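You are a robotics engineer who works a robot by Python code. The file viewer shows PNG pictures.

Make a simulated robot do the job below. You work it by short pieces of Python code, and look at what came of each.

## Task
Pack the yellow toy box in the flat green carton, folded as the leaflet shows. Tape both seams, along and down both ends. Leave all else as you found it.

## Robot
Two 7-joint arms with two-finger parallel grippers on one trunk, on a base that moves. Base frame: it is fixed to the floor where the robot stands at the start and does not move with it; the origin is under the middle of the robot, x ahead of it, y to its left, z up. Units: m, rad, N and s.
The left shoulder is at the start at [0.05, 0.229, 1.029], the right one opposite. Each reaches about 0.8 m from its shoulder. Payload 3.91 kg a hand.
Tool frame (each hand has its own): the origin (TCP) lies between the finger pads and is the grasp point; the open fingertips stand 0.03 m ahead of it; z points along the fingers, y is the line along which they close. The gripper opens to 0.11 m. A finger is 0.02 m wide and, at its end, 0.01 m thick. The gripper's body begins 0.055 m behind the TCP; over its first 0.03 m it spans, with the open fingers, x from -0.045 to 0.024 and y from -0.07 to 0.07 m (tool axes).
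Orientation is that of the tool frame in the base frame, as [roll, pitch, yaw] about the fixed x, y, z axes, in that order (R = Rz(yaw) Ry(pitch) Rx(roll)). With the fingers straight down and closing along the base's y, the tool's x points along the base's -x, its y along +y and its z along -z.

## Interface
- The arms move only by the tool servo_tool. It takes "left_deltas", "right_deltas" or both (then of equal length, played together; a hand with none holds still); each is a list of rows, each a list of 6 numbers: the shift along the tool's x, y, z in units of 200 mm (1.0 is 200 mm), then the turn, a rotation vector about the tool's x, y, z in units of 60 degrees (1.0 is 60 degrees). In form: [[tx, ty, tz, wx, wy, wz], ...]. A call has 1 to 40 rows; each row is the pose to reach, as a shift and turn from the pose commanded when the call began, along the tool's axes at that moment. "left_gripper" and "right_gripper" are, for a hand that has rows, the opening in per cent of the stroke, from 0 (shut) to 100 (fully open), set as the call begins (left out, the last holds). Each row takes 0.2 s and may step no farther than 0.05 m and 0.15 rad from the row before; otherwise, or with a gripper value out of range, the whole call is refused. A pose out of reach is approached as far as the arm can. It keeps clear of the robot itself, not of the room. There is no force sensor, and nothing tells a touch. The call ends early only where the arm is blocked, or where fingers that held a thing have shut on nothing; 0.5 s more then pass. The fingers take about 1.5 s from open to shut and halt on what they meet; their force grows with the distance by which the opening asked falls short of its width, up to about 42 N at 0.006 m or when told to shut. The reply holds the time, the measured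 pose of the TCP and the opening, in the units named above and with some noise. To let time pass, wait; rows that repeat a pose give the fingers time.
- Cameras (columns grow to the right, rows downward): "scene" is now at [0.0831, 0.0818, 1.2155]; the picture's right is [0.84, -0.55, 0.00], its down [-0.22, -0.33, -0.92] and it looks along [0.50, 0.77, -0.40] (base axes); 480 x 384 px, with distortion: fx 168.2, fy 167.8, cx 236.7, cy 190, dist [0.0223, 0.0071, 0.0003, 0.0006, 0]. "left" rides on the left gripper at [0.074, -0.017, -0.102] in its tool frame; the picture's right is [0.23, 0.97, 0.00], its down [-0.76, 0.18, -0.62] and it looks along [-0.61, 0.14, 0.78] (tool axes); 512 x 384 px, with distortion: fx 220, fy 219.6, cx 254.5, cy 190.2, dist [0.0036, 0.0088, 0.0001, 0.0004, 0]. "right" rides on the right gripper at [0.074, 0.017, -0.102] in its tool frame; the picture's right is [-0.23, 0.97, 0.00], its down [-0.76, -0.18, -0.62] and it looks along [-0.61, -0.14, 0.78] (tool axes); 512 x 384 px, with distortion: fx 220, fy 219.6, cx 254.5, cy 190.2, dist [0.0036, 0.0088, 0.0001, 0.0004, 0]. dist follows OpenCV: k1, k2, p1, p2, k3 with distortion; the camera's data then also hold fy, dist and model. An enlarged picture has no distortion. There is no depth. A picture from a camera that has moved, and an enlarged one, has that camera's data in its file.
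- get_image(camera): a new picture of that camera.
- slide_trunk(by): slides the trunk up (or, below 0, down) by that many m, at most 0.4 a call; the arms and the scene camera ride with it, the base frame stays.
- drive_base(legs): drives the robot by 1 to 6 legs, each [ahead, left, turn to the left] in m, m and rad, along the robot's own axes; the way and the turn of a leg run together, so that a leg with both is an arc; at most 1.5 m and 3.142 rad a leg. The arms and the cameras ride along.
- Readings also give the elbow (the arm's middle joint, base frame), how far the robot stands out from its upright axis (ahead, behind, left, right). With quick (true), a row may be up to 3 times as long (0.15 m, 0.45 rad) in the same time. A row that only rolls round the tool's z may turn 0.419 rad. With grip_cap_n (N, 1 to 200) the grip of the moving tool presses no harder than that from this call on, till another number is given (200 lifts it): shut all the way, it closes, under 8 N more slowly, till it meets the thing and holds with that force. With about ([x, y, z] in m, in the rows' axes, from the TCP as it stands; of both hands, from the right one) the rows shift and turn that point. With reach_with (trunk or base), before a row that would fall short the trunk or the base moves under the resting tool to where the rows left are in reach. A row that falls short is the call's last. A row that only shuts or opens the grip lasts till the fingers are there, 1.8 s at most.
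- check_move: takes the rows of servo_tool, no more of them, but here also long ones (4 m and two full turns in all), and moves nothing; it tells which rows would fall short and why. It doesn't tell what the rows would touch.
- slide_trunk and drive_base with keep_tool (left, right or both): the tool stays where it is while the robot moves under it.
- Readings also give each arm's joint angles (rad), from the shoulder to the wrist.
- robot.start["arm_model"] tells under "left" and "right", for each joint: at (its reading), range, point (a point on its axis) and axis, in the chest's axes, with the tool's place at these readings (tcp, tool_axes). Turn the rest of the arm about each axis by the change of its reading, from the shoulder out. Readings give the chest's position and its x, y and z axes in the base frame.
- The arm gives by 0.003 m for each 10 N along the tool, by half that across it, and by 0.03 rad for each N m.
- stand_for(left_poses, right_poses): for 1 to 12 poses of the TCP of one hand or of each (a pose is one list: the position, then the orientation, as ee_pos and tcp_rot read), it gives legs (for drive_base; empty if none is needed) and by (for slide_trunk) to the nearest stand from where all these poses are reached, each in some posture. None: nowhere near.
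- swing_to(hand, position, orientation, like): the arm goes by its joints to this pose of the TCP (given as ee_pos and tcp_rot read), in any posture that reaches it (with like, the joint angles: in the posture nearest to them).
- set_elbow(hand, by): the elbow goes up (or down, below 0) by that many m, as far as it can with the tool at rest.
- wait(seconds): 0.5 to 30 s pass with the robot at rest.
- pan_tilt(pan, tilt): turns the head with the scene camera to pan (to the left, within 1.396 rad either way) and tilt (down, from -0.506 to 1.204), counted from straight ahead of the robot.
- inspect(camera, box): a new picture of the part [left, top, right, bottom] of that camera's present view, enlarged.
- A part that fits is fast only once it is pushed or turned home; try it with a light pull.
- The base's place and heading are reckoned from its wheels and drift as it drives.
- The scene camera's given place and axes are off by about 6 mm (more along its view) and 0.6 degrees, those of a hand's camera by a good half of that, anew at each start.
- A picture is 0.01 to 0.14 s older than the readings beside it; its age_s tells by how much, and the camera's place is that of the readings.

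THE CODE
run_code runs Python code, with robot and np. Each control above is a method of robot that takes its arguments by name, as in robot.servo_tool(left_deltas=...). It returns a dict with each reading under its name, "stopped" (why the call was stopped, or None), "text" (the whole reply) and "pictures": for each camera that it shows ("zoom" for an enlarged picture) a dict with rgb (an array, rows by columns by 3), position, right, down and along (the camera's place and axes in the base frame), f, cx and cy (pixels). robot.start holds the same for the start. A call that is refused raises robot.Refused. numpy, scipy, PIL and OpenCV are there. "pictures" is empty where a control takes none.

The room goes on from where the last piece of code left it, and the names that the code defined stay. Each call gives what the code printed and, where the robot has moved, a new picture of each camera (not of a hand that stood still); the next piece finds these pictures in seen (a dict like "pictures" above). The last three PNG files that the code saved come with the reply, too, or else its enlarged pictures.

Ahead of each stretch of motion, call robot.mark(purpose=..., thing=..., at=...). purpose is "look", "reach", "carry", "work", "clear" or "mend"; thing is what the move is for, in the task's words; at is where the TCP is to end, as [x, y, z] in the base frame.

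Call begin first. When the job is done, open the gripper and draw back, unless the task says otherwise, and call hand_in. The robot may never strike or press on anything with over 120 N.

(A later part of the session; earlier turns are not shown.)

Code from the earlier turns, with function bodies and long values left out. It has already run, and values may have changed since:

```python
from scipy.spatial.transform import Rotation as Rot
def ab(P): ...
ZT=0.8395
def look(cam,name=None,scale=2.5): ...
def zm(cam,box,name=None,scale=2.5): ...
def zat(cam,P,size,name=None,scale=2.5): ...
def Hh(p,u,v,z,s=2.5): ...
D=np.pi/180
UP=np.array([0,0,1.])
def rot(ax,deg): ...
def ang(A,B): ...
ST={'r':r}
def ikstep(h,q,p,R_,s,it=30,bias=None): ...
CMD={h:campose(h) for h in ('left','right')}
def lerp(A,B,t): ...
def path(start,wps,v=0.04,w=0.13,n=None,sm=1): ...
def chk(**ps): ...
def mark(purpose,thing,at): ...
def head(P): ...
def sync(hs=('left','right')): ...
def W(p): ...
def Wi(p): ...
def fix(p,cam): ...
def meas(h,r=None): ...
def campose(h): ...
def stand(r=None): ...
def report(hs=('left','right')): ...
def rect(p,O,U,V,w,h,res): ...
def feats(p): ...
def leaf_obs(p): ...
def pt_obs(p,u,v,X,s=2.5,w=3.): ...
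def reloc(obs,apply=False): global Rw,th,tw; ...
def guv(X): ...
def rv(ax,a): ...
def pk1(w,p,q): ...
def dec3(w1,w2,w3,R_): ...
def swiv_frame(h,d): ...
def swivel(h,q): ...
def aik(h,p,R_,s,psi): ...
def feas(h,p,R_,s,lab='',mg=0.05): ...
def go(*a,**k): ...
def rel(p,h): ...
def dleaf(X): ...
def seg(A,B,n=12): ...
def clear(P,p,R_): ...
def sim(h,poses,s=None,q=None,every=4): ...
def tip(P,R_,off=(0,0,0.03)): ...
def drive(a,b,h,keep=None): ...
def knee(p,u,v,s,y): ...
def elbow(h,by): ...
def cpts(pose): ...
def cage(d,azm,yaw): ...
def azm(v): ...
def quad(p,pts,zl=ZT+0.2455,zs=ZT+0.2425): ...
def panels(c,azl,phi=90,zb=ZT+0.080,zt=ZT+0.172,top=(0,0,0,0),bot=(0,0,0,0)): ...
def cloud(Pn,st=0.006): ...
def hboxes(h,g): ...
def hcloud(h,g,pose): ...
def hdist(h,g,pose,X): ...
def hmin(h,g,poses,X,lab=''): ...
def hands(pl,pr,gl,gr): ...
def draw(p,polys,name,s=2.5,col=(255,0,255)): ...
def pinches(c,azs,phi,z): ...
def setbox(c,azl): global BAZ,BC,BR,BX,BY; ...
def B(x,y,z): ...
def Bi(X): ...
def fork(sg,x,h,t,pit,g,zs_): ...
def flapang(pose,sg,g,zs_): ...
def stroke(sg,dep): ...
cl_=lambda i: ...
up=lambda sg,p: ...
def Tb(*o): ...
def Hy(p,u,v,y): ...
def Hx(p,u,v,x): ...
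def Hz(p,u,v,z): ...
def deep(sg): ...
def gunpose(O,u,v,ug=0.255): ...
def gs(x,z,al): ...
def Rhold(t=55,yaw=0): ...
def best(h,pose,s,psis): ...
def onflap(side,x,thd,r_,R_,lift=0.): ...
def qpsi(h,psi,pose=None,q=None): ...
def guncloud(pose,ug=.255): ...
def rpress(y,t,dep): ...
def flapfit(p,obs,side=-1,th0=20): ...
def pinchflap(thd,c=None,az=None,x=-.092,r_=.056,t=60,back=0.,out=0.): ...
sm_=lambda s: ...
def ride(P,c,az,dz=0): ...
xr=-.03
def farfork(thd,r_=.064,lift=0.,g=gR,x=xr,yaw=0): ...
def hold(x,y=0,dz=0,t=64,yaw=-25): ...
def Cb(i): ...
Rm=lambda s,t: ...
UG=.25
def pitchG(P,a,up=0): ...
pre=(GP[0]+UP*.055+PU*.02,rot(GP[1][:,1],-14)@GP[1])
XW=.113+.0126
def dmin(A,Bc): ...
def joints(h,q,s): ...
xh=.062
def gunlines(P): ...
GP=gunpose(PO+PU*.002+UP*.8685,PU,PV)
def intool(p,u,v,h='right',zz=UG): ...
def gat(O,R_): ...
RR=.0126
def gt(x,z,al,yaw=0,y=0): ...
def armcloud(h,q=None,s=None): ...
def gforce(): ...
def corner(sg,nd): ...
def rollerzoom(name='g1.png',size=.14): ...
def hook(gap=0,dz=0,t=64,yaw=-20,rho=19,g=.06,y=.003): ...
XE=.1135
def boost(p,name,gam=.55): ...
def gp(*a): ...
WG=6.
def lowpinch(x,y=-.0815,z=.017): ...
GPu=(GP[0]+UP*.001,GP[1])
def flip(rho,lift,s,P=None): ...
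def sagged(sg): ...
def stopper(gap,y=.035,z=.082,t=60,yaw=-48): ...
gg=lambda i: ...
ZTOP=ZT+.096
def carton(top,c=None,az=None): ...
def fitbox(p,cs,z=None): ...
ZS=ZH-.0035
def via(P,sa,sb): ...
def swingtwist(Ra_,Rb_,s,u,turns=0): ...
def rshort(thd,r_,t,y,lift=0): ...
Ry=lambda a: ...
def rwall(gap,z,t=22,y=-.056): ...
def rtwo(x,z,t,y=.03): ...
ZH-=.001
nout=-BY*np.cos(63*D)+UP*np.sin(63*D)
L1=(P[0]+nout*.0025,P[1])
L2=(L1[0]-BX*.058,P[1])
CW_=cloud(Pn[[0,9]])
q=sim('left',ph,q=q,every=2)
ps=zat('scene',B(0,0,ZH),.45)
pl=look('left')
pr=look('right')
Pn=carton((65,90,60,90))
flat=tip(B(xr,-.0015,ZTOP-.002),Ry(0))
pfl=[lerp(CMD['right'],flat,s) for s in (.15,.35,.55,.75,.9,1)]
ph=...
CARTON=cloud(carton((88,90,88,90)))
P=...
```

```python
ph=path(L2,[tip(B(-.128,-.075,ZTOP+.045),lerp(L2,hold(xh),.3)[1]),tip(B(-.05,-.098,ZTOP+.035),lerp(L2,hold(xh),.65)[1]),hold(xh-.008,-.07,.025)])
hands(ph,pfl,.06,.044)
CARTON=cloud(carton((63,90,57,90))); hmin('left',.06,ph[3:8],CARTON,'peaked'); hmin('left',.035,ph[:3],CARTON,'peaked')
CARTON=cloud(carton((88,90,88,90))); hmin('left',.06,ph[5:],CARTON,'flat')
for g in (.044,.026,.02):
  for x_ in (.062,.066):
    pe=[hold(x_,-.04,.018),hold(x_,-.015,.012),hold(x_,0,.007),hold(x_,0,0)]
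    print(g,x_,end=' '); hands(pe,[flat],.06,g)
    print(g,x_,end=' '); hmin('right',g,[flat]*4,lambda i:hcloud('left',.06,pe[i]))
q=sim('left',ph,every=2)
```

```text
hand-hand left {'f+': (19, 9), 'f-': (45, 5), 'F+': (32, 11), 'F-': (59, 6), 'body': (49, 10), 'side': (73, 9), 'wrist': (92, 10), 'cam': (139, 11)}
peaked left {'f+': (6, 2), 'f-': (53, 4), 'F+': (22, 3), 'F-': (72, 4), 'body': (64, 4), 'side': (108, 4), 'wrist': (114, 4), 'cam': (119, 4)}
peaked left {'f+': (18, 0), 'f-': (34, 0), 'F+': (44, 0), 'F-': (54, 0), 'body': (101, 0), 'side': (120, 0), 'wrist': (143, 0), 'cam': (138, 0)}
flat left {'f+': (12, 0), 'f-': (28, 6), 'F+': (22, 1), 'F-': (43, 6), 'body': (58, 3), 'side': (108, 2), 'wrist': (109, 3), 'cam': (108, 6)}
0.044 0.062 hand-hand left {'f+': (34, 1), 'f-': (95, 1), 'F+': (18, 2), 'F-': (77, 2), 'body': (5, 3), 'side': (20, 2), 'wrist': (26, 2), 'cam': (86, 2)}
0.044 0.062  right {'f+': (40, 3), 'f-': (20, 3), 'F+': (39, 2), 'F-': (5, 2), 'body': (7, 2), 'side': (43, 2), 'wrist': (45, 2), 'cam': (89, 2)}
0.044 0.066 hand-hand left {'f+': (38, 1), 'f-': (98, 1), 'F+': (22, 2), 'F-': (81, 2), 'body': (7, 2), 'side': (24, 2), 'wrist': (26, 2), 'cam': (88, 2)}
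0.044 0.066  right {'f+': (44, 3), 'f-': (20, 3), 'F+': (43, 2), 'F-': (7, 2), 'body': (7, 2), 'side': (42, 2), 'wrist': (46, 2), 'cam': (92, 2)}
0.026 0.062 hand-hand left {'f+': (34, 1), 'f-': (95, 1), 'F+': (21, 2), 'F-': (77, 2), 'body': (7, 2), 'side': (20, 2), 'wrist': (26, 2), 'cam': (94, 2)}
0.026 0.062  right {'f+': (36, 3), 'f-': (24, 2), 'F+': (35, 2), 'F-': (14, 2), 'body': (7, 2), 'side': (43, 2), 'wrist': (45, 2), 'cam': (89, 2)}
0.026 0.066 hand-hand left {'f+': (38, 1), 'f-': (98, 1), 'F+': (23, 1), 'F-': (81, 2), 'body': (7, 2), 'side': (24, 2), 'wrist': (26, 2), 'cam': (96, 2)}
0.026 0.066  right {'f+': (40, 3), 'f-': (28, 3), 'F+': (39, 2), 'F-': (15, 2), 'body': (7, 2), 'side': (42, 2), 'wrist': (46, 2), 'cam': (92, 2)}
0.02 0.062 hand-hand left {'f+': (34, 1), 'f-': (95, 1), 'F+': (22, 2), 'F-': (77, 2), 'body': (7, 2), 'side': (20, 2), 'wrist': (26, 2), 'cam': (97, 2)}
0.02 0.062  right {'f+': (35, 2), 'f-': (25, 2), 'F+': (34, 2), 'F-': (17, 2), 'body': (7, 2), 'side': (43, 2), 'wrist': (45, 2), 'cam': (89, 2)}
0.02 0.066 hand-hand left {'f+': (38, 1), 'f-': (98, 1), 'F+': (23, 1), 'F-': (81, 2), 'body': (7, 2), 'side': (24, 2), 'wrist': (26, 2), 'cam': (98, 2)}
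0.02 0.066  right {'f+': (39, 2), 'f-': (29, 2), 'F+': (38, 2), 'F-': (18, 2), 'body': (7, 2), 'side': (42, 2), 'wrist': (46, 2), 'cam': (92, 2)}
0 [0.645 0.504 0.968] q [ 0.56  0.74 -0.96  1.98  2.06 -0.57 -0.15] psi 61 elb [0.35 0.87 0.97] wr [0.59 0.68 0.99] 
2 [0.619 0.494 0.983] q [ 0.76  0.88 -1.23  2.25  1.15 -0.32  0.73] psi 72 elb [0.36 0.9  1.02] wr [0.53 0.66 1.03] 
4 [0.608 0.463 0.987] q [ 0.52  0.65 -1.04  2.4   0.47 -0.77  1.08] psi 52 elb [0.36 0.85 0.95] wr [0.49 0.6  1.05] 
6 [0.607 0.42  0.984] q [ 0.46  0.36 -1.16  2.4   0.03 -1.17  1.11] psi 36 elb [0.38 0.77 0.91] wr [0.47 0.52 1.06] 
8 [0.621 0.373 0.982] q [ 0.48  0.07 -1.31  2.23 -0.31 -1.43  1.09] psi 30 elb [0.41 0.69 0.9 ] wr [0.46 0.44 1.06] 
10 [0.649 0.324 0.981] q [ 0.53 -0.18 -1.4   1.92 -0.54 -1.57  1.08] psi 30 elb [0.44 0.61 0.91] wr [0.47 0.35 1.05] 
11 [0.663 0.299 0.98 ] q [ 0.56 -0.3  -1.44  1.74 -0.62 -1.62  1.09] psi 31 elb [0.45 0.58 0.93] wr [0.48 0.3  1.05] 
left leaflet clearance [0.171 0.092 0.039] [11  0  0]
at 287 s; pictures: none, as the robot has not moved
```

```python
pe=[hold(xh,-.04,.016),hold(xh,-.015,.010),hold(xh,0,.007),hold(xh,0,0)]
for t_,yw in ((-10,0),(-15,0),(-20,0)):
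    fl=tip(B(xr-.01,-.0015,ZTOP-.002),rot(BY,t_)@Ry(yw),(.01,0,.03))
    pf_=[lerp(CMD['right'],fl,s) for s in (.15,.35,.55,.75,.9,1)]
    for g in (.044,.03):
        print(t_,g,end=' '); hands(ph+pe,pf_,.06,g)
        print(t_,g,end=' '); hmin('right',g,[fl]*4,lambda i:hcloud('left',.06,pe[i]))
    sim('right',pf_,every=9)
```

```text
-10 0.044 hand-hand left {'f+': (20, 9), 'f-': (41, 4), 'F+': (23, 15), 'F-': (53, 5), 'body': (10, 14), 'side': (34, 14), 'wrist': (29, 15), 'cam': (89, 14)}
-10 0.044  right {'f+': (43, 3), 'f-': (20, 3), 'F+': (44, 3), 'F-': (12, 3), 'body': (11, 2), 'side': (46, 2), 'wrist': (57, 2), 'cam': (101, 2)}
-10 0.03 hand-hand left {'f+': (27, 9), 'f-': (41, 4), 'F+': (25, 14), 'F-': (53, 5), 'body': (10, 14), 'side': (34, 14), 'wrist': (29, 15), 'cam': (95, 14)}
-10 0.03  right {'f+': (39, 3), 'f-': (26, 3), 'F+': (40, 3), 'F-': (17, 3), 'body': (11, 2), 'side': (46, 2), 'wrist': (57, 2), 'cam': (101, 2)}
0 [0.731 0.402 0.992] q [ 2.04  0.5  -2.13  1.82 -1.24  1.21 -0.51] psi 119 elb [0.66 0.14 1.29] wr [0.73 0.41 1.18] 
5 [0.725 0.405 0.965] q [ 2.02  0.37 -2.19  1.8  -1.3   1.24 -0.41] psi 124 elb [0.66 0.17 1.29] wr [0.71 0.44 1.15] 
right leaflet clearance [0.437 0.161 0.114] [5 5 5]
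-15 0.044 hand-hand left {'f+': (20, 9), 'f-': (38, 4), 'F+': (25, 15), 'F-': (51, 5), 'body': (12, 14), 'side': (42, 14), 'wrist': (33, 15), 'cam': (89, 14)}
-15 0.044  right {'f+': (43, 3), 'f-': (21, 3), 'F+': (46, 3), 'F-': (15, 3), 'body': (13, 2), 'side': (49, 2), 'wrist': (63, 2), 'cam': (107, 2)}
-15 0.03 hand-hand left {'f+': (27, 9), 'f-': (38, 4), 'F+': (27, 15), 'F-': (51, 5), 'body': (12, 14), 'side': (42, 14), 'wrist': (33, 15), 'cam': (96, 14)}
-15 0.03  right {'f+': (39, 3), 'f-': (27, 3), 'F+': (43, 3), 'F-': (20, 3), 'body': (13, 2), 'side': (49, 2), 'wrist': (63, 2), 'cam': (107, 2)}
0 [0.731 0.403 0.992] q [ 2.04  0.49 -2.13  1.81 -1.24  1.21 -0.5 ] psi 120 elb [0.66 0.14 1.29] wr [0.73 0.41 1.18] 
5 [0.724 0.407 0.965] q [ 2.03  0.3  -2.2   1.78 -1.3   1.29 -0.38] psi 127 elb [0.66 0.19 1.29] wr [0.71 0.45 1.15] 
right leaflet clearance [0.42  0.148 0.105] [5 5 5]
-20 0.044 hand-hand left {'f+': (20, 9), 'f-': (35, 4), 'F+': (26, 15), 'F-': (50, 5), 'body': (16, 14), 'side': (49, 14), 'wrist': (38, 15), 'cam': (89, 14)}
-20 0.044  right {'f+': (44, 3), 'f-': (22, 3), 'F+': (48, 3), 'F-': (17, 3), 'body': (16, 2), 'side': (53, 2), 'wrist': (67, 2), 'cam': (113, 2)}
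-20 0.03 hand-hand left {'f+': (27, 9), 'f-': (35, 4), 'F+': (27, 15), 'F-': (50, 5), 'body': (16, 14), 'side': (49, 14), 'wrist': (38, 15), 'cam': (96, 14)}
-20 0.03  right {'f+': (39, 3), 'f-': (27, 3), 'F+': (46, 3), 'F-': (23, 3), 'body': (16, 2), 'side': (53, 2), 'wrist': (67, 2), 'cam': (113, 2)}
0 [0.731 0.403 0.992] q [ 2.05  0.48 -2.13  1.81 -1.24  1.22 -0.5 ] psi 120 elb [0.66 0.14 1.29] wr [0.73 0.41 1.18] 
5 [0.723 0.41  0.965] q [ 2.03  0.23 -2.22  1.75 -1.29  1.34 -0.35] psi 129 elb [0.66 0.21 1.29] wr [0.7  0.47 1.14] 
right leaflet clearance [0.404 0.135 0.096] [5 5 5]
at 287 s; pictures: none, as the robot has not moved
```

```python
fl=tip(B(xr-.01,-.0015,ZTOP-.002),rot(BY,-15)@Ry(0),(.01,0,.03))
pf_=[lerp(CMD['right'],fl,s) for s in (.15,.35,.55,.75,.9,1)]
mark('work','both long flaps of the carton',fl[0])
go(left=ph,right=pf_,lg=.06)
ps=zat('scene',B(0,0,ZH),.45); pl=look('left'); pr=look('right')
Pn=carton((90,90,90,90))
draw(ps,Pn[[0,1,7]],'s.png'); draw(pl,Pn[[0,1,7]],'l.png'); draw(pr,Pn[[1,7]],'r.png')
print(swivel('left',ST['r']['left_joint angles']),swivel('right',ST['r']['right_joint angles']))
```

```text
left cmd [0.6629 0.2992 0.9802] | meas [-1.3  0.7  1.4] cam [-1.1  1.  -0.3] fk [-2.6  2.3 -0.5] rot [-0.1 -0.   0.2] open 0.0601 elb [0.45 0.58 0.93] q [ 0.57 -0.29 -1.45  1.75 -0.61 -1.63  1.1 ]
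right cmd [0.7237 0.4074 0.9651] | meas [0.5 2.3 5.1] cam [-0.3  2.1  5.2] fk [-0.3  3.8  4.9] rot [ 0.1 -0.3 -0.2] open 0.0436 elb [0.66 0.19 1.3 ] q [ 2.03  0.3  -2.19  1.77 -1.29  1.3  -0.37]
t 290.2 stand [ 0.2745  0.4131 13.9005  1.1702]
31.82841570388258 126.31336952252195
at 290 s; pictures: scene, right, left, s.png, l.png, r.png
```

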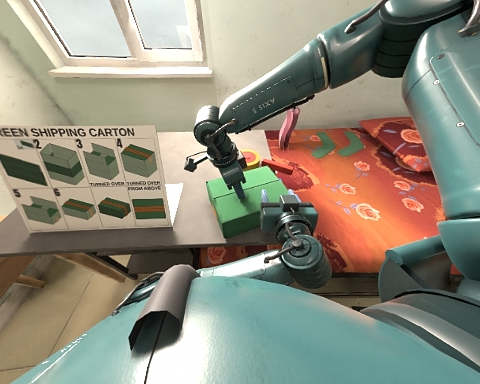

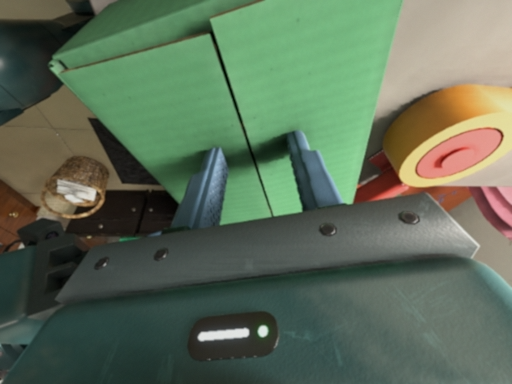

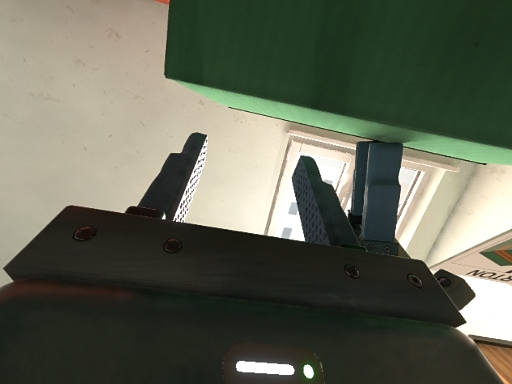

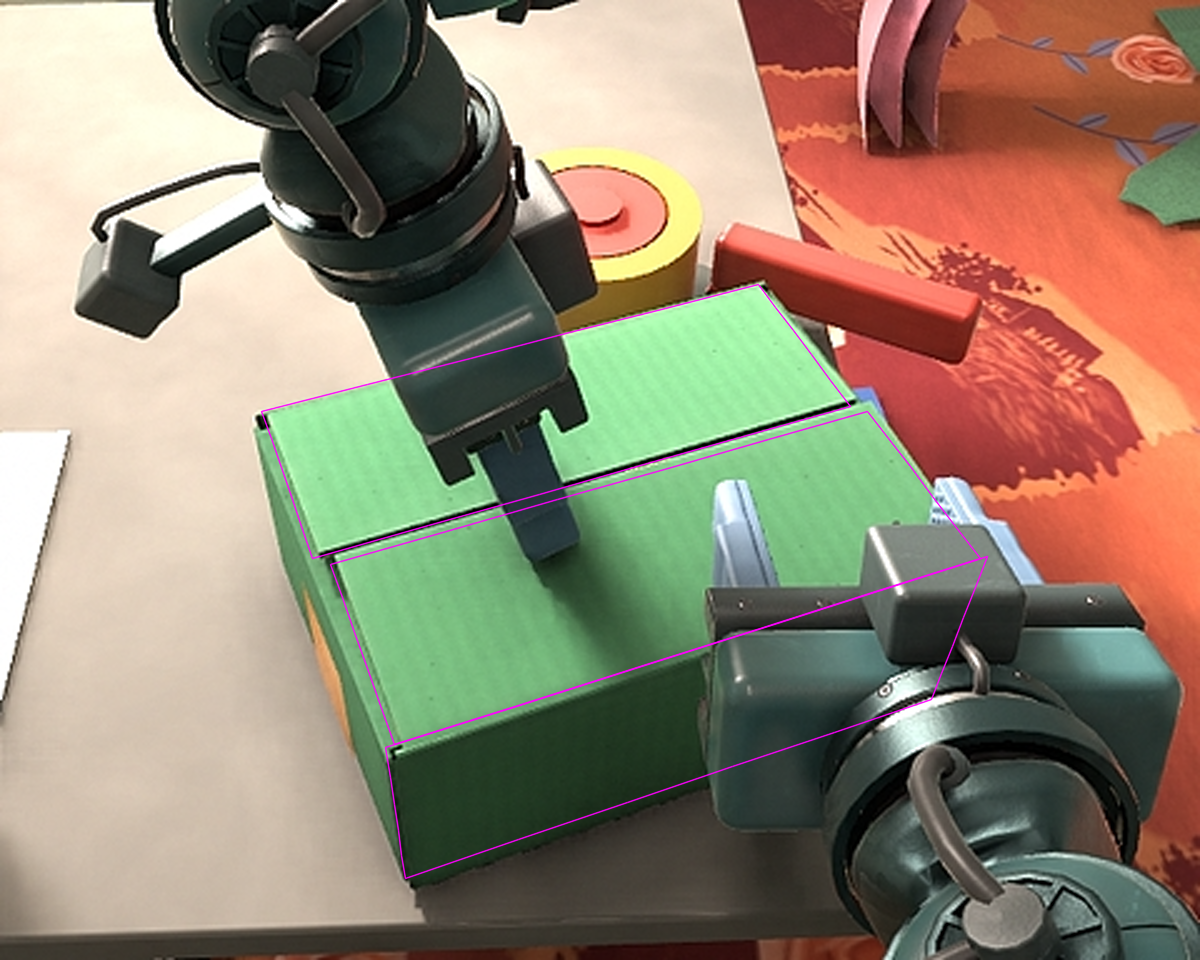

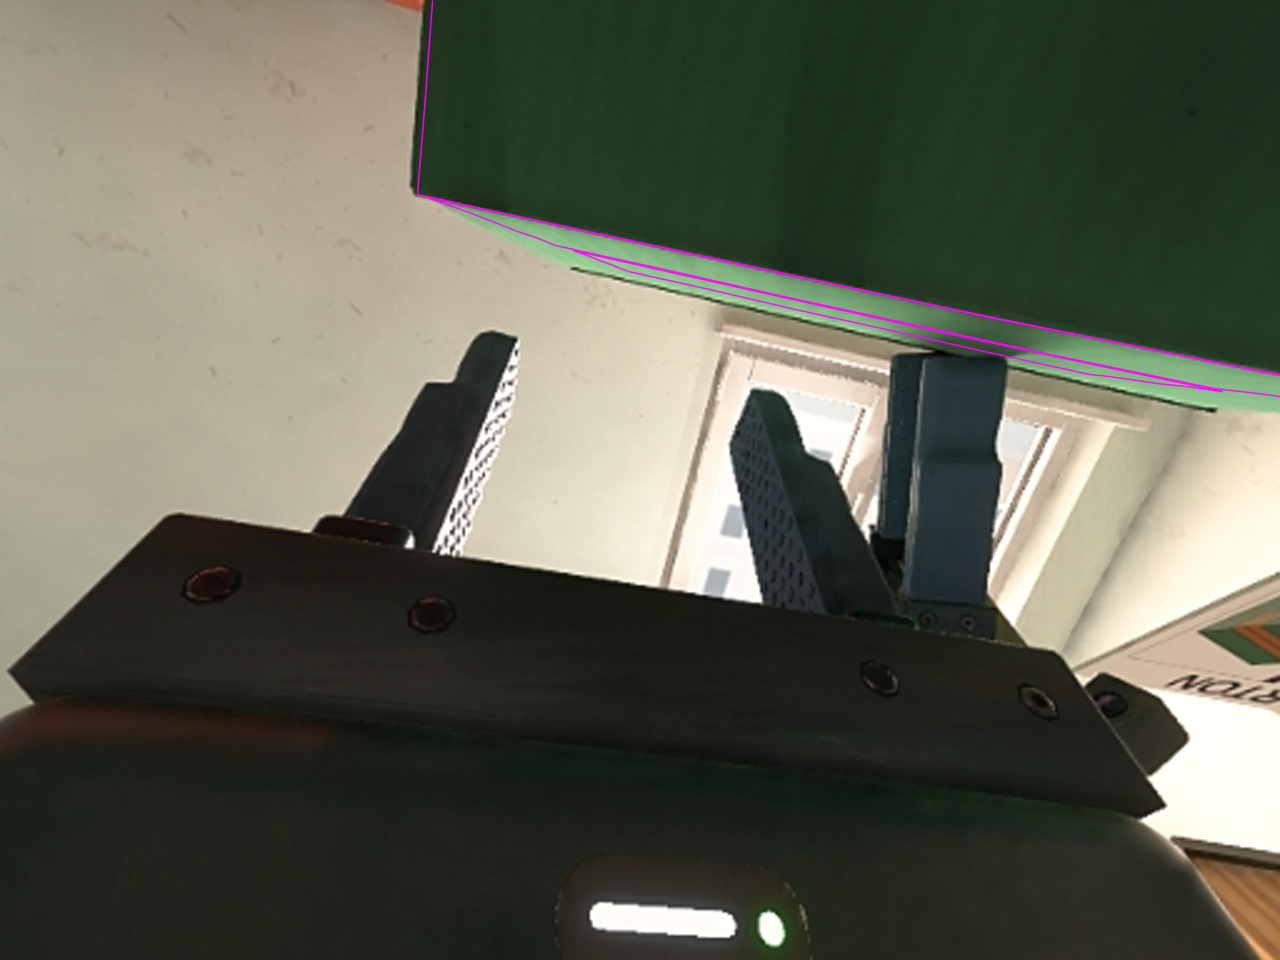

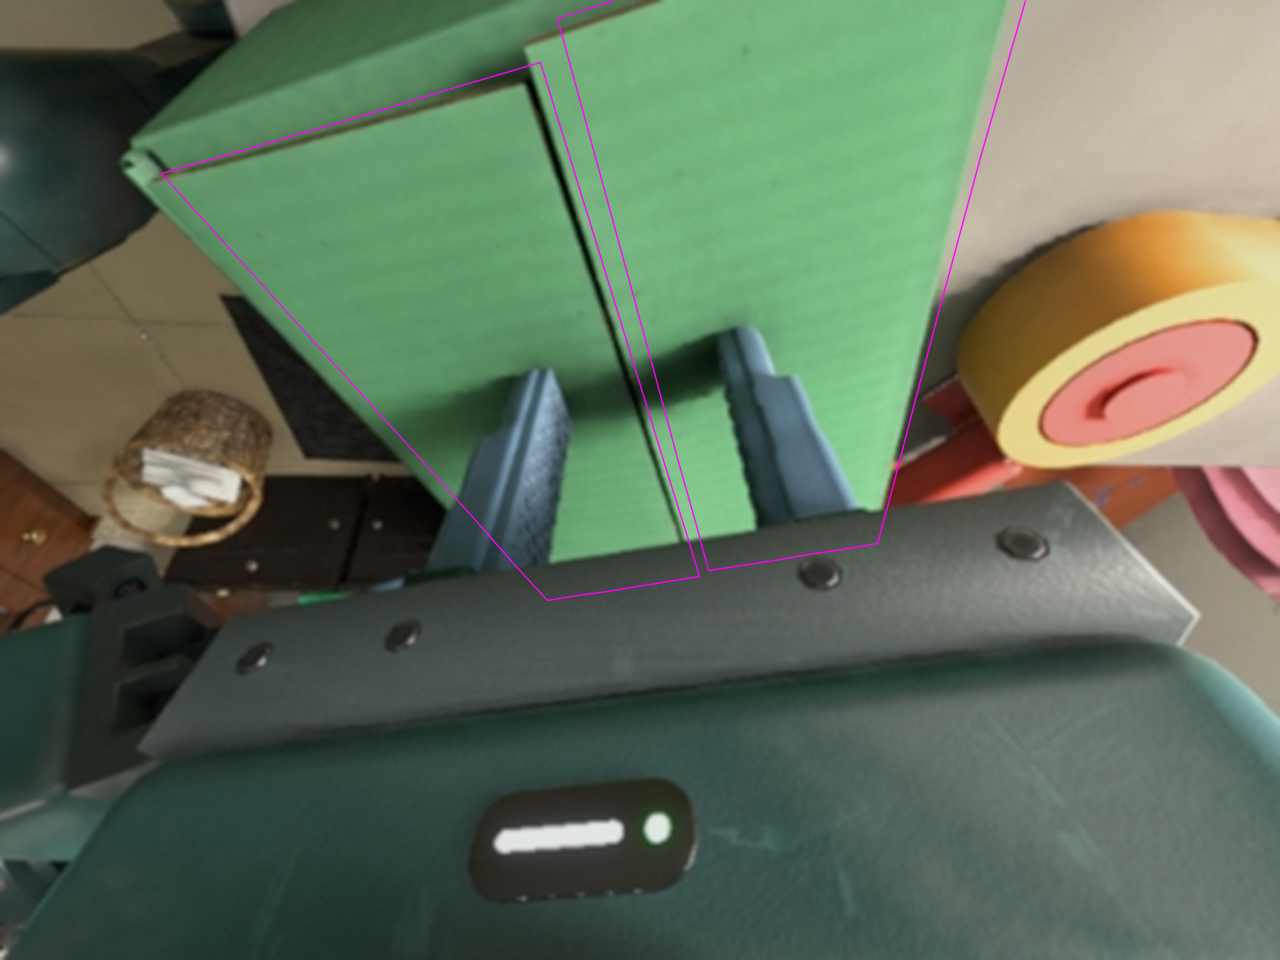

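```python
print('near flap L corner',Tb((pr,527,84),(ps,333,557)))
print('far flap L corner',Tb((pr,527,48),(ps,317,550),(pl,1216,411)),Tb((pr,527,48),(pl,1216,411)))
print('far flap R corner',Tb((ps,855,399),(pl,571,269)))
print('near-left top',Tb((pr,125,160),(ps,392,752)))
for u,v in ((530,84),(610,330),(682,540)): print('seam R cam',Bi(Hh(pr,u,v,ZTOP+.003))[:2])
for u,v in ((333,554),(600,476),(855,403)): print('seam scene',Bi(Hh(ps,u,v,ZTOP+.003))[:2])
for u,v in ((1008,2),(940,280),(886,505)): print('far edge R cam',Bi(Hh(pr,u,v,ZH))[:2])
for u,v in ((123,162),(300,352),(445,510)): print('near edge R cam',Bi(Hh(pr,u,v,ZH))[:2])
for u,v in ((148,142),(340,77),(540,8)): print('left top edge R cam',Bi(Hh(pr,u,v,ZS))[:2])
print('near-left bottom',Bi(Hh(ps,413,886,ZT))[:2])
print('left cam near-right top',Hy(pl,412,188,-.0855),'seam',Hy(pl,571,269,-.002),Hy(pl,1216,411,-.002))
```

```text
near flap L corner (array([-0.1052, -0.0049,  0.0997]), 0.0002)
far flap L corner (array([-0.11  , -0.002 ,  0.1005]), 0.0012) (array([-0.1098, -0.0028,  0.0996]), 0.0003)
far flap R corner (array([ 0.1046, -0.0009,  0.1007]), 0.0005)
near-left top (array([-0.1089, -0.0847,  0.0946]), 0.001)
seam R cam [-0.105  -0.0046]
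seam R cam [-0.0498 -0.0049]
seam R cam [ 0.0633 -0.0042]
seam scene [-0.1045 -0.0029]
seam scene [-0.0019 -0.0019]
seam scene [ 0.1053 -0.0015]
far edge R cam [-0.0943  0.0788]
far edge R cam [-0.0378  0.0797]
far edge R cam [0.0723 0.081 ]
near edge R cam [-0.1095 -0.0863]
near edge R cam [-0.0608 -0.0872]
near edge R cam [ 0.0197 -0.0889]
left top edge R cam [-0.1107 -0.0807]
left top edge R cam [-0.1118 -0.0389]
left top edge R cam [-0.1126 -0.0001]
near-left bottom [-0.1071 -0.0848]
left cam near-right top [ 0.1127 -0.0855  0.0927] seam [ 0.1036 -0.002   0.1006] [-0.1099 -0.002   0.0997]
at 290 s; pictures: none, as the robot has not moved
```

```python
setbox(B(0,-.003,0),BAZ+.2); print(BC,BAZ)
pe=[hold(xh-.002,-.04,.017),hold(xh,-.012,.011),hold(xh,0,.006),hold(xh,0,-.002),hold(xh,0,-.008)]
hands(pe,[campose('right')],.06,.044); sim('left',pe); assert ST['short']==0
mark('work','seam of the carton',pe[-1][0])
go(left=pe); report(('right',))
ps=zat('scene',B(0,0,ZH),.45); pl=look('left'); pr=look('right')
Pn=carton((90,90,90,90))
draw(ps,Pn[[0,1,7]],'s.png'); draw(pl,Pn[[0,1,7]],'l.png'); draw(pr,Pn[[1,7]].tolist()+gunlines(GP),'r.png')
```

```text
[0.7343 0.3708 0.    ] -71.46647104820963
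hand-hand left {'f+': (38, 3), 'f-': (104, 3), 'F+': (25, 4), 'F-': (100, 4), 'body': (17, 4), 'side': (45, 2), 'wrist': (37, 2), 'cam': (93, 2)}
0 [0.691 0.302 0.972] q [ 0.6  -0.29 -1.4   1.67 -0.58 -1.55  1.12] psi 33 elb [0.46 0.58 0.93] wr [0.51 0.31 1.04] 
4 [0.729 0.313 0.947] q [ 0.62 -0.26 -1.36  1.56 -0.55 -1.42  1.16] psi 34 elb [0.46 0.59 0.93] wr [0.55 0.32 1.01] 
left leaflet clearance [0.156 0.171 0.232] [2 2 4]
left cmd [0.7292 0.3126 0.9472] | meas [-1.   0.7  5.6] cam [-0.6 -1.4  5.4] fk [-1.8  2.1  4.9] rot [-0.3 -1.  -0.1] open 0.0601 elb [0.46 0.59 0.93] q [ 0.62 -0.25 -1.36  1.58 -0.56 -1.42  1.16]
t 291.7 stand [ 0.2744  0.413  13.9005  1.1705]
right cmd [0.7237 0.4074 0.9651] | meas [-0.2  1.1  0.7] cam [ 0.   1.1 -0.2] fk [-0.8  2.2  0. ] rot [-0.1 -0.  -0.2] open 0.044 elb [0.66 0.19 1.29] q [ 2.02  0.3  -2.2   1.77 -1.3   1.29 -0.37]
t 291.7 stand [ 0.2744  0.413  13.9005  1.1705]
at 292 s; pictures: scene, right, left, s.png, l.png, r.png
```

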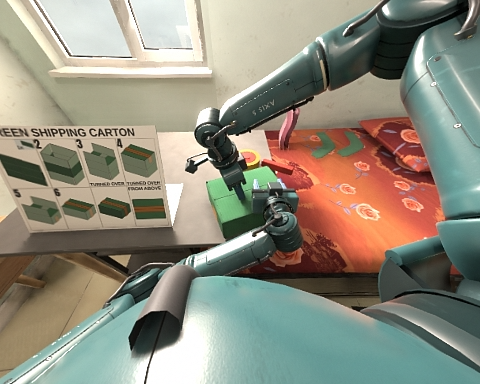

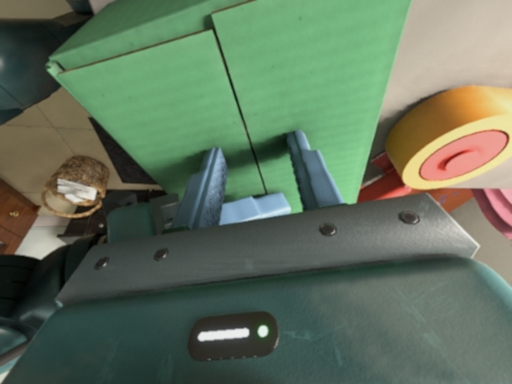

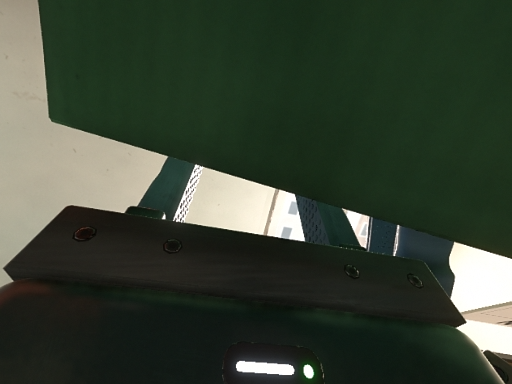

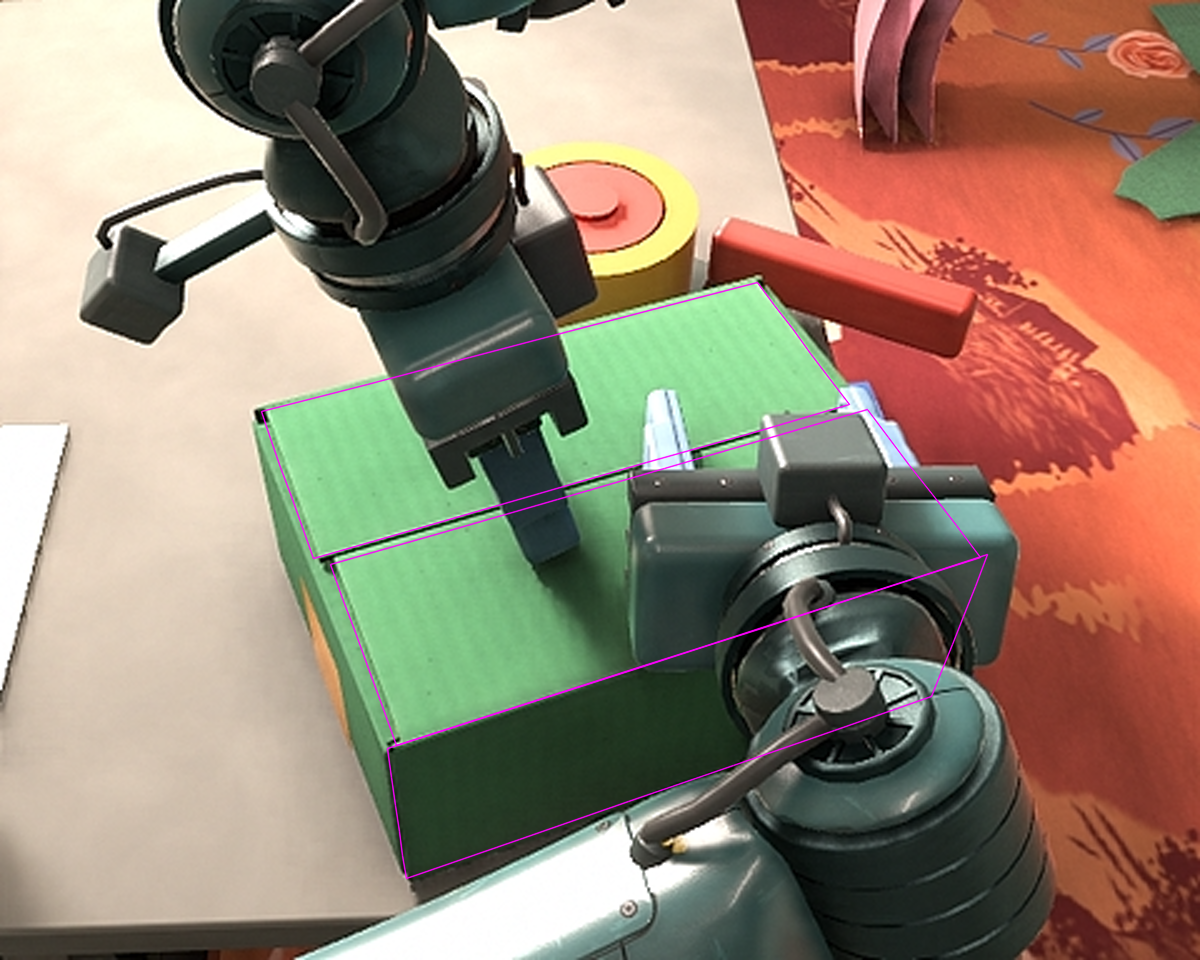

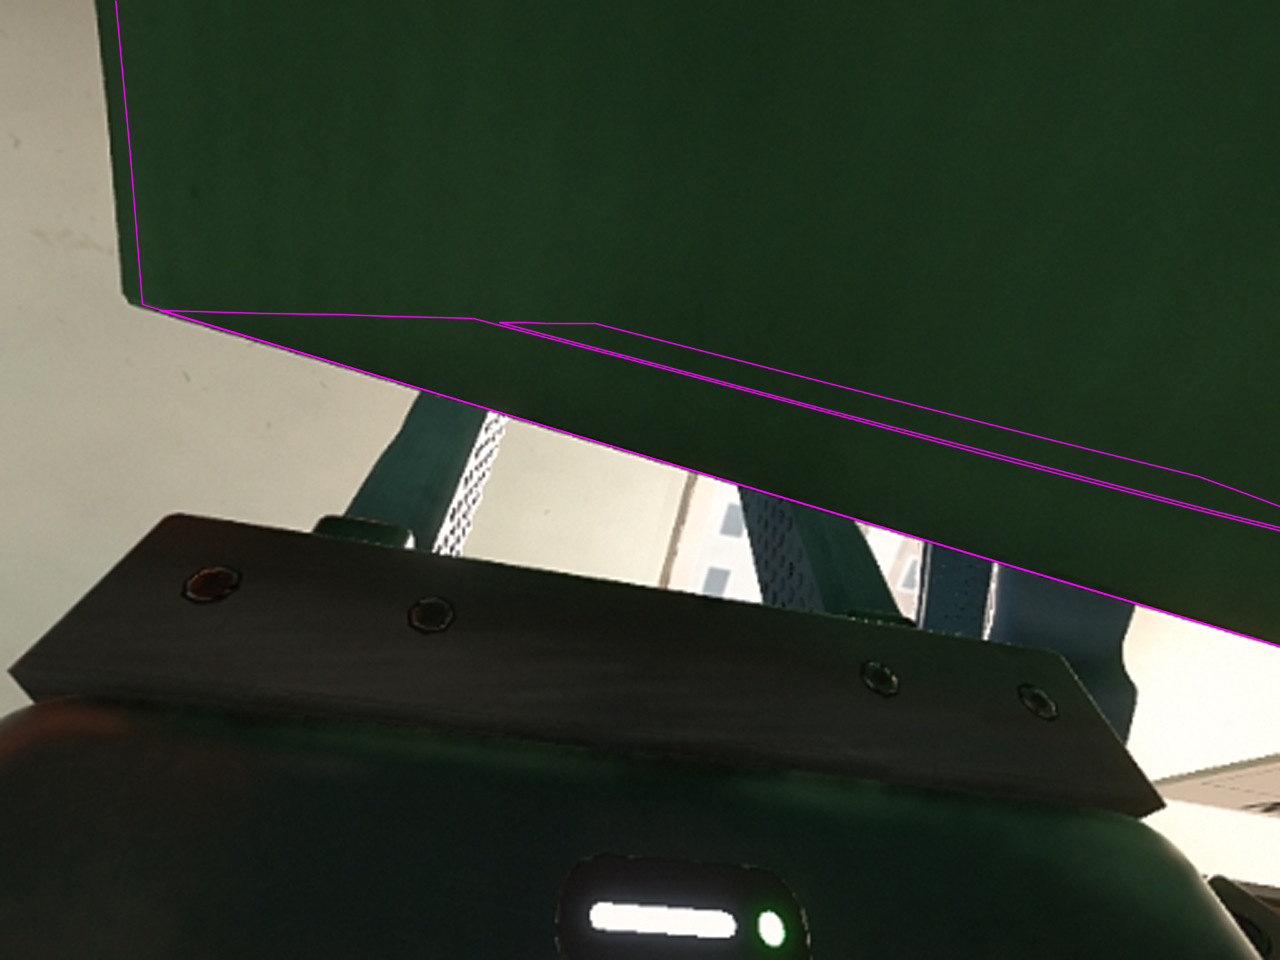

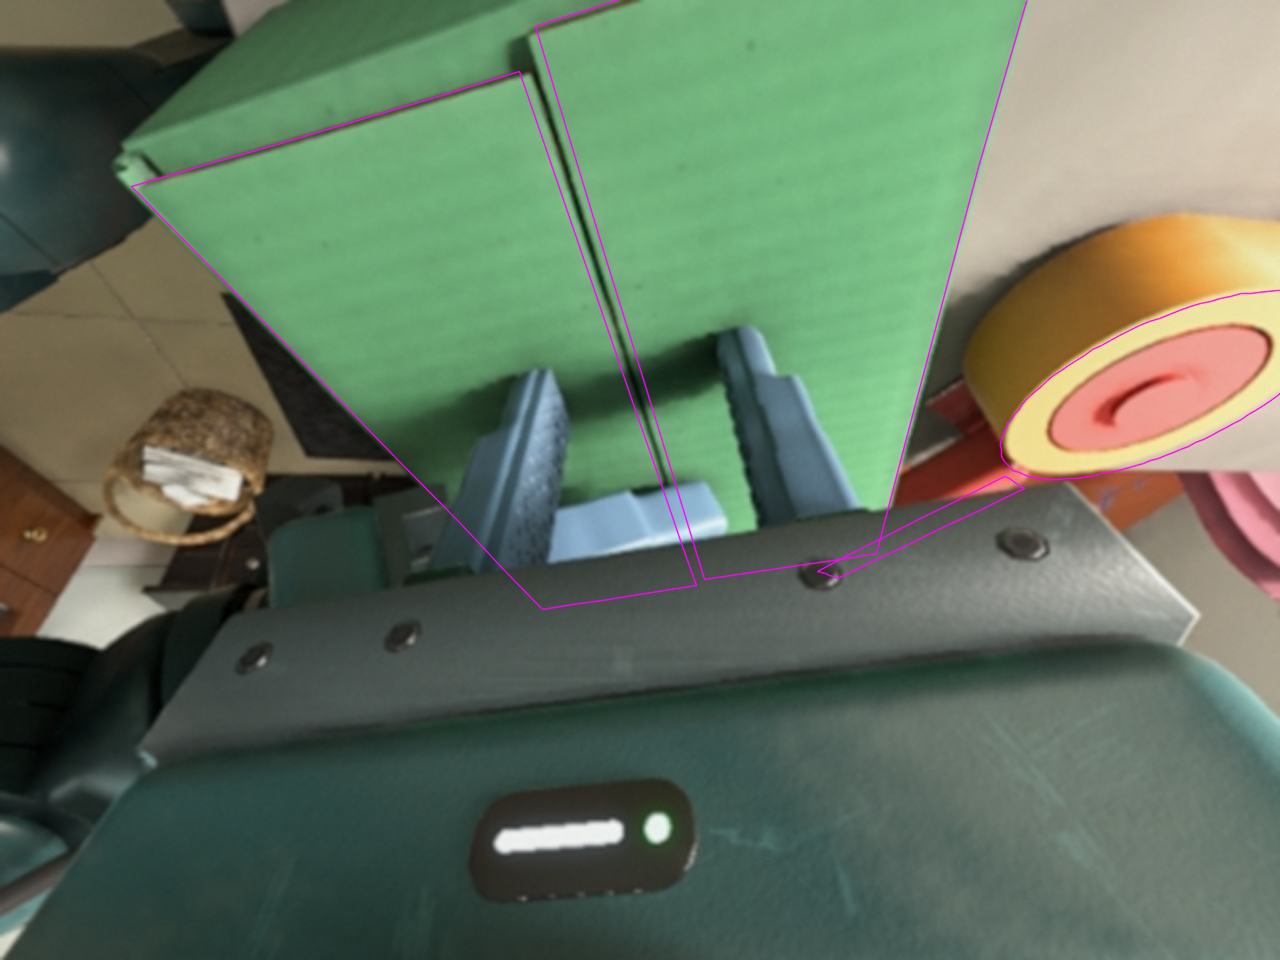

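```python
ZTOP=ZT+.094
print('pre',pre,'\nGP',GP,'\nGPu',GPu,'XW',XW,'XE',XE,'RR',RR,'UG',UG,'WG',WG)
print((pre[0]-GP[0])@GP[1], Rot.from_matrix(GP[1].T@pre[1]).as_rotvec()/D, (GPu[0]-GP[0])@GP[1],Rot.from_matrix(GP[1].T@GPu[1]).as_rotvec()/D)
pz=zat('scene',GP[0]+GP[1][:,2]*.07,.3); draw(pz,gunlines(GP),'s.png')
print([ (j['range']) for j in robot.start['arm_model']['right']['joints']] if 'joints' in robot.start['arm_model']['right'] else robot.start['arm_model']['right'])
print(Bi(GP[0]),Bi(pre[0]))
```

```text
pre (array([0.8923, 0.2022, 0.924 ]), array([[ 0.121 ,  0.866 ,  0.4851],
       [ 0.2095, -0.5   ,  0.8403],
       [ 0.9703,  0.    , -0.2419]])) 
GP (array([0.9013, 0.2178, 0.8685]), array([[ 0.   ,  0.866,  0.5  ],
       [ 0.   , -0.5  ,  0.866],
       [ 1.   ,  0.   , -0.   ]])) 
GPu (array([0.9013, 0.2178, 0.8695]), array([[ 0.   ,  0.866,  0.5  ],
       [ 0.   , -0.5  ,  0.866],
       [ 1.   ,  0.   , -0.   ]])) XW 0.1256 XE 0.1135 RR 0.0126 UG 0.25 WG 6.0
[ 0.0555  0.     -0.018 ] [ -0. -14.  -0.] [0.001 0.    0.   ] [0. 0. 0.]
{'at': [2.0944, 0.03752, -1.5132, 0.96866, -1.16309, 1.91707, -2.12267], 'range': [[-1.15192, 2.96706], [-0.40143, 2.56563], [-2.56563, 2.56563], [0.03491, 2.51327], [-2.86234, 2.86234], [-2.00713, 2.00713], [-3.00197, 3.00197]], 'point': [[0.05, -0.1646, 0.0], [0.05, -0.229, 0.0], [0.1305, -0.2325, 0.0465], [0.3184, -0.2207, 0.1563], [0.3799, -0.1557, 0.1963], [0.4805, 0.0077, 0.2656], [0.4805, 0.0077, 0.2106]], 'axis': [[0.0, -1.0, 0.0], [0.5, 0.0, -0.866], [0.8654, -0.0376, 0.4996], [-0.501, -0.0574, 0.8635], [0.4932, 0.8009, 0.3395], [-0.8515, 0.5243, 0.0], [0.0, 0.0001, -1.0]], 'slides': [False, False, False, False, False, False, False], 'tcp': [0.4805, 0.0077, 0.0756], 'tool_axes': [[-1.0, 0.0, 0.0], [0.0, 1.0, 0.0001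], [0.0, 0.0001, -1.0]]}
[0.1982 0.1097 0.8685] [0.2101 0.0962 0.924 ]
at 292 s; pictures: s.png
```

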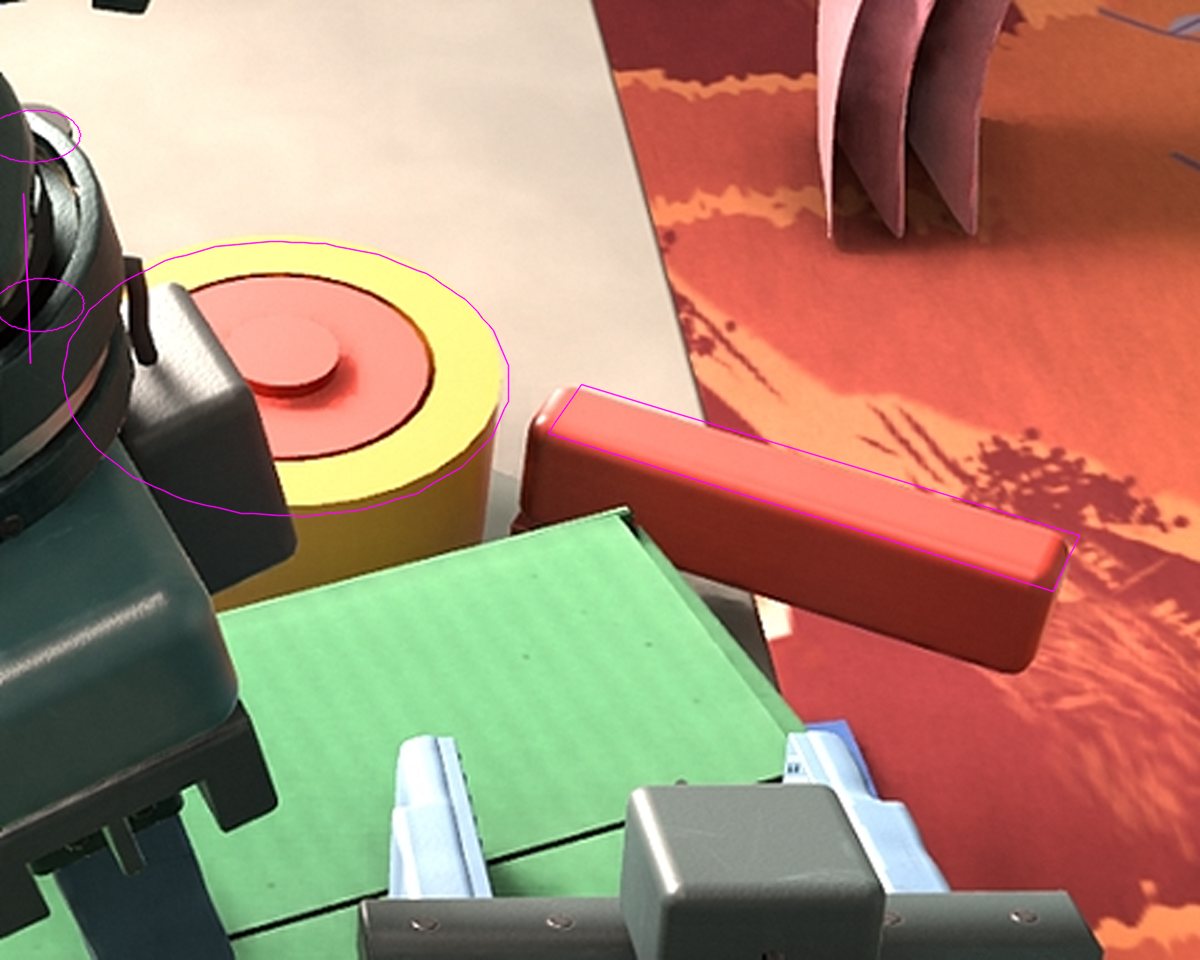

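```python
GP0=GP; GPn=(GP[0]+np.array([.0005,.002,0]),GP[1]); pren=(pre[0]+np.array([.0005,.002,0]),pre[1])
S0=CMD['right']; print('turn',ang(S0[1],pren[1])/D)
pa=path(S0,[tip(B(-.035,.02,ZTOP+.04),lerp(S0,pren,.04)[1]),tip(B(.04,.10,ZTOP+.075),lerp(S0,pren,.45)[1]),tip(B(.15,.115,ZTOP+.04),lerp(S0,pren,.85)[1]),pren])
CARTON=cloud(carton((90,90,90,90))); LH=hcloud('left',.06,campose('left')); LA=armcloud('left'); GC=guncloud(GPn,UG)
print(len(pa)); hmin('right',.05,pa,CARTON,'carton'); hmin('right',.05,pa,LH,'left'); hmin('right',.05,pa,GC,'gun')
q=sim('right',pa+[lerp(pren,GPn,.5),GPn],every=3)
hmin('right',.05,[GPn],CARTON,'carton')
def full(h,poses,q=None,s=None,other=None):
    s=stand() if s is None else s; q=ST['r'][h+'_joint angles'] if q is None else q; d=[]
    for p,R_ in poses:
        q,e,P=ikstep(h,q,p,R_,s); d.append(dmin(armcloud(h,q,s),other))
    print('arm-arm axis distance',round(min(d),3),np.argmin(d))
full('right',pa+[GPn],other=LA)
for al in (0,3,6,9,12,16):
    print(al,[ (round(dleaf(guncloud(gs(-XW-dx,ZTOP+dz,al),UG)).min(),3)) for dx,dz in ((.012,.035),(.006,-.02),(.005,-.055),(0,-.055))], 'gun-carton',round(dmin(guncloud(gs(-XW,ZTOP-.055,al),UG)[np.r_[0:40,80:123,163:206,246:305]],CARTON),4),'hand-leaf',round(dleaf(hcloud('right',.022,gs(-XW-.005,ZTOP-.055,al))).min(),3))
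```

```text
turn 100.49388980724315
14
carton right {'f+': (30, 0), 'f-': (29, 0), 'F+': (57, 0), 'F-': (48, 11), 'body': (76, 11), 'side': (111, 9), 'wrist': (124, 10), 'cam': (133, 0)}
left right {'f+': (56, 0), 'f-': (29, 0), 'F+': (67, 0), 'F-': (24, 0), 'body': (53, 0), 'side': (87, 0), 'wrist': (97, 0), 'cam': (130, 0)}
gun right {'f+': (25, 13), 'f-': (25, 13), 'F+': (30, 13), 'F-': (30, 13), 'body': (42, 13), 'side': (61, 13), 'wrist': (83, 13), 'cam': (121, 13)}
0 [0.739 0.411 0.994] q [ 2.06  0.36 -2.16  1.75 -1.26  1.29 -0.42] psi 124 elb [0.66 0.18 1.3 ] wr [0.72 0.44 1.18] 
3 [0.791 0.382 1.02 ] q [ 2.07  0.65 -2.12  1.75 -1.27  1.1  -0.49] psi 115 elb [0.64 0.09 1.28] wr [0.77 0.35 1.21] 
6 [0.838 0.342 1.029] q [ 1.99  0.91 -2.06  1.73 -1.21  0.87 -0.62] psi 106 elb [0.62 0.02 1.24] wr [0.8  0.25 1.19] 
9 [0.863 0.282 1.005] q [ 1.76  1.18 -1.95  1.7  -0.96  0.6  -0.95] psi 101 elb [ 0.58 -0.04  1.19] wr [0.8  0.15 1.13] 
12 [0.886 0.222 0.955] q [ 1.21  1.27 -1.59  1.52 -0.17  0.53 -1.75] psi 102 elb [ 0.55 -0.05  1.13] wr [0.8  0.07 1.02] 
15 [0.902 0.22  0.868] q [ 0.75  0.98 -1.3   1.07  0.36  0.89 -2.36] psi 100 elb [ 0.57 -0.01  1.04] wr [0.81 0.06 0.87] 
right leaflet clearance [0.44  0.158 0.108] [0 0 0]
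carton right {'f+': (110, 0), 'f-': (50, 0), 'F+': (115, 0), 'F-': (56, 0), 'body': (77, 0), 'side': (121, 0), 'wrist': (124, 0), 'cam': (139, 0)}
arm-arm axis distance 0.243 14
0 [np.float64(0.071), np.float64(0.048), np.float64(0.034), np.float64(0.036)] gun-carton 0.034 hand-leaf 0.128
3 [np.float64(0.068), np.float64(0.045), np.float64(0.031), np.float64(0.032)] gun-carton 0.0366 hand-leaf 0.122
6 [np.float64(0.066), np.float64(0.042), np.float64(0.028), np.float64(0.029)] gun-carton 0.039 hand-leaf 0.117
9 [np.float64(0.064), np.float64(0.04), np.float64(0.025), np.float64(0.026)] gun-carton 0.0394 hand-leaf 0.115
12 [np.float64(0.062), np.float64(0.037), np.float64(0.022), np.float64(0.023)] gun-carton 0.0398 hand-leaf 0.113
16 [np.float64(0.059), np.float64(0.033), np.float64(0.018), np.float64(0.019)] gun-carton 0.04 hand-leaf 0.11
at 292 s; pictures: none, as the robot has not moved
```

```python
mark('reach','tape gun',GPn[0])
go(right=pa,rg=.05); report(('left',))
pr=look('right'); ps=zat('scene',B(.08,.05,ZH),.55)
draw(rel(pr,'right'),gunlines(GPn),'r.png'); draw(ps,gunlines(GPn)+carton((90,90,90,90))[[0,1,7]].tolist(),'s.png')
```

```text
right cmd [0.8928 0.2042 0.924 ] | meas [3.  0.1 3. ] cam [ 2.8 -0.   2.8] fk [2.2 1.3 2. ] rot [ 0.2 -0.   0. ] open 0.0506 elb [ 0.55 -0.05  1.1 ] q [ 0.95  1.22 -1.39  1.38  0.06  0.62 -1.99]
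t 294.9 stand [ 0.2744  0.413  13.9005  1.1709]
left cmd [0.7292 0.3126 0.9472] | meas [-1.2  0.6  5.5] cam [ 0.3 -0.5  6.4] fk [-1.7  1.8  5. ] rot [-0.2 -1.2 -0.2] open 0.0601 elb [0.46 0.59 0.93] q [ 0.62 -0.25 -1.37  1.58 -0.57 -1.42  1.17]
t 294.9 stand [ 0.2744  0.413  13.9005  1.1709]
at 295 s; pictures: scene, right, r.png, s.png
```

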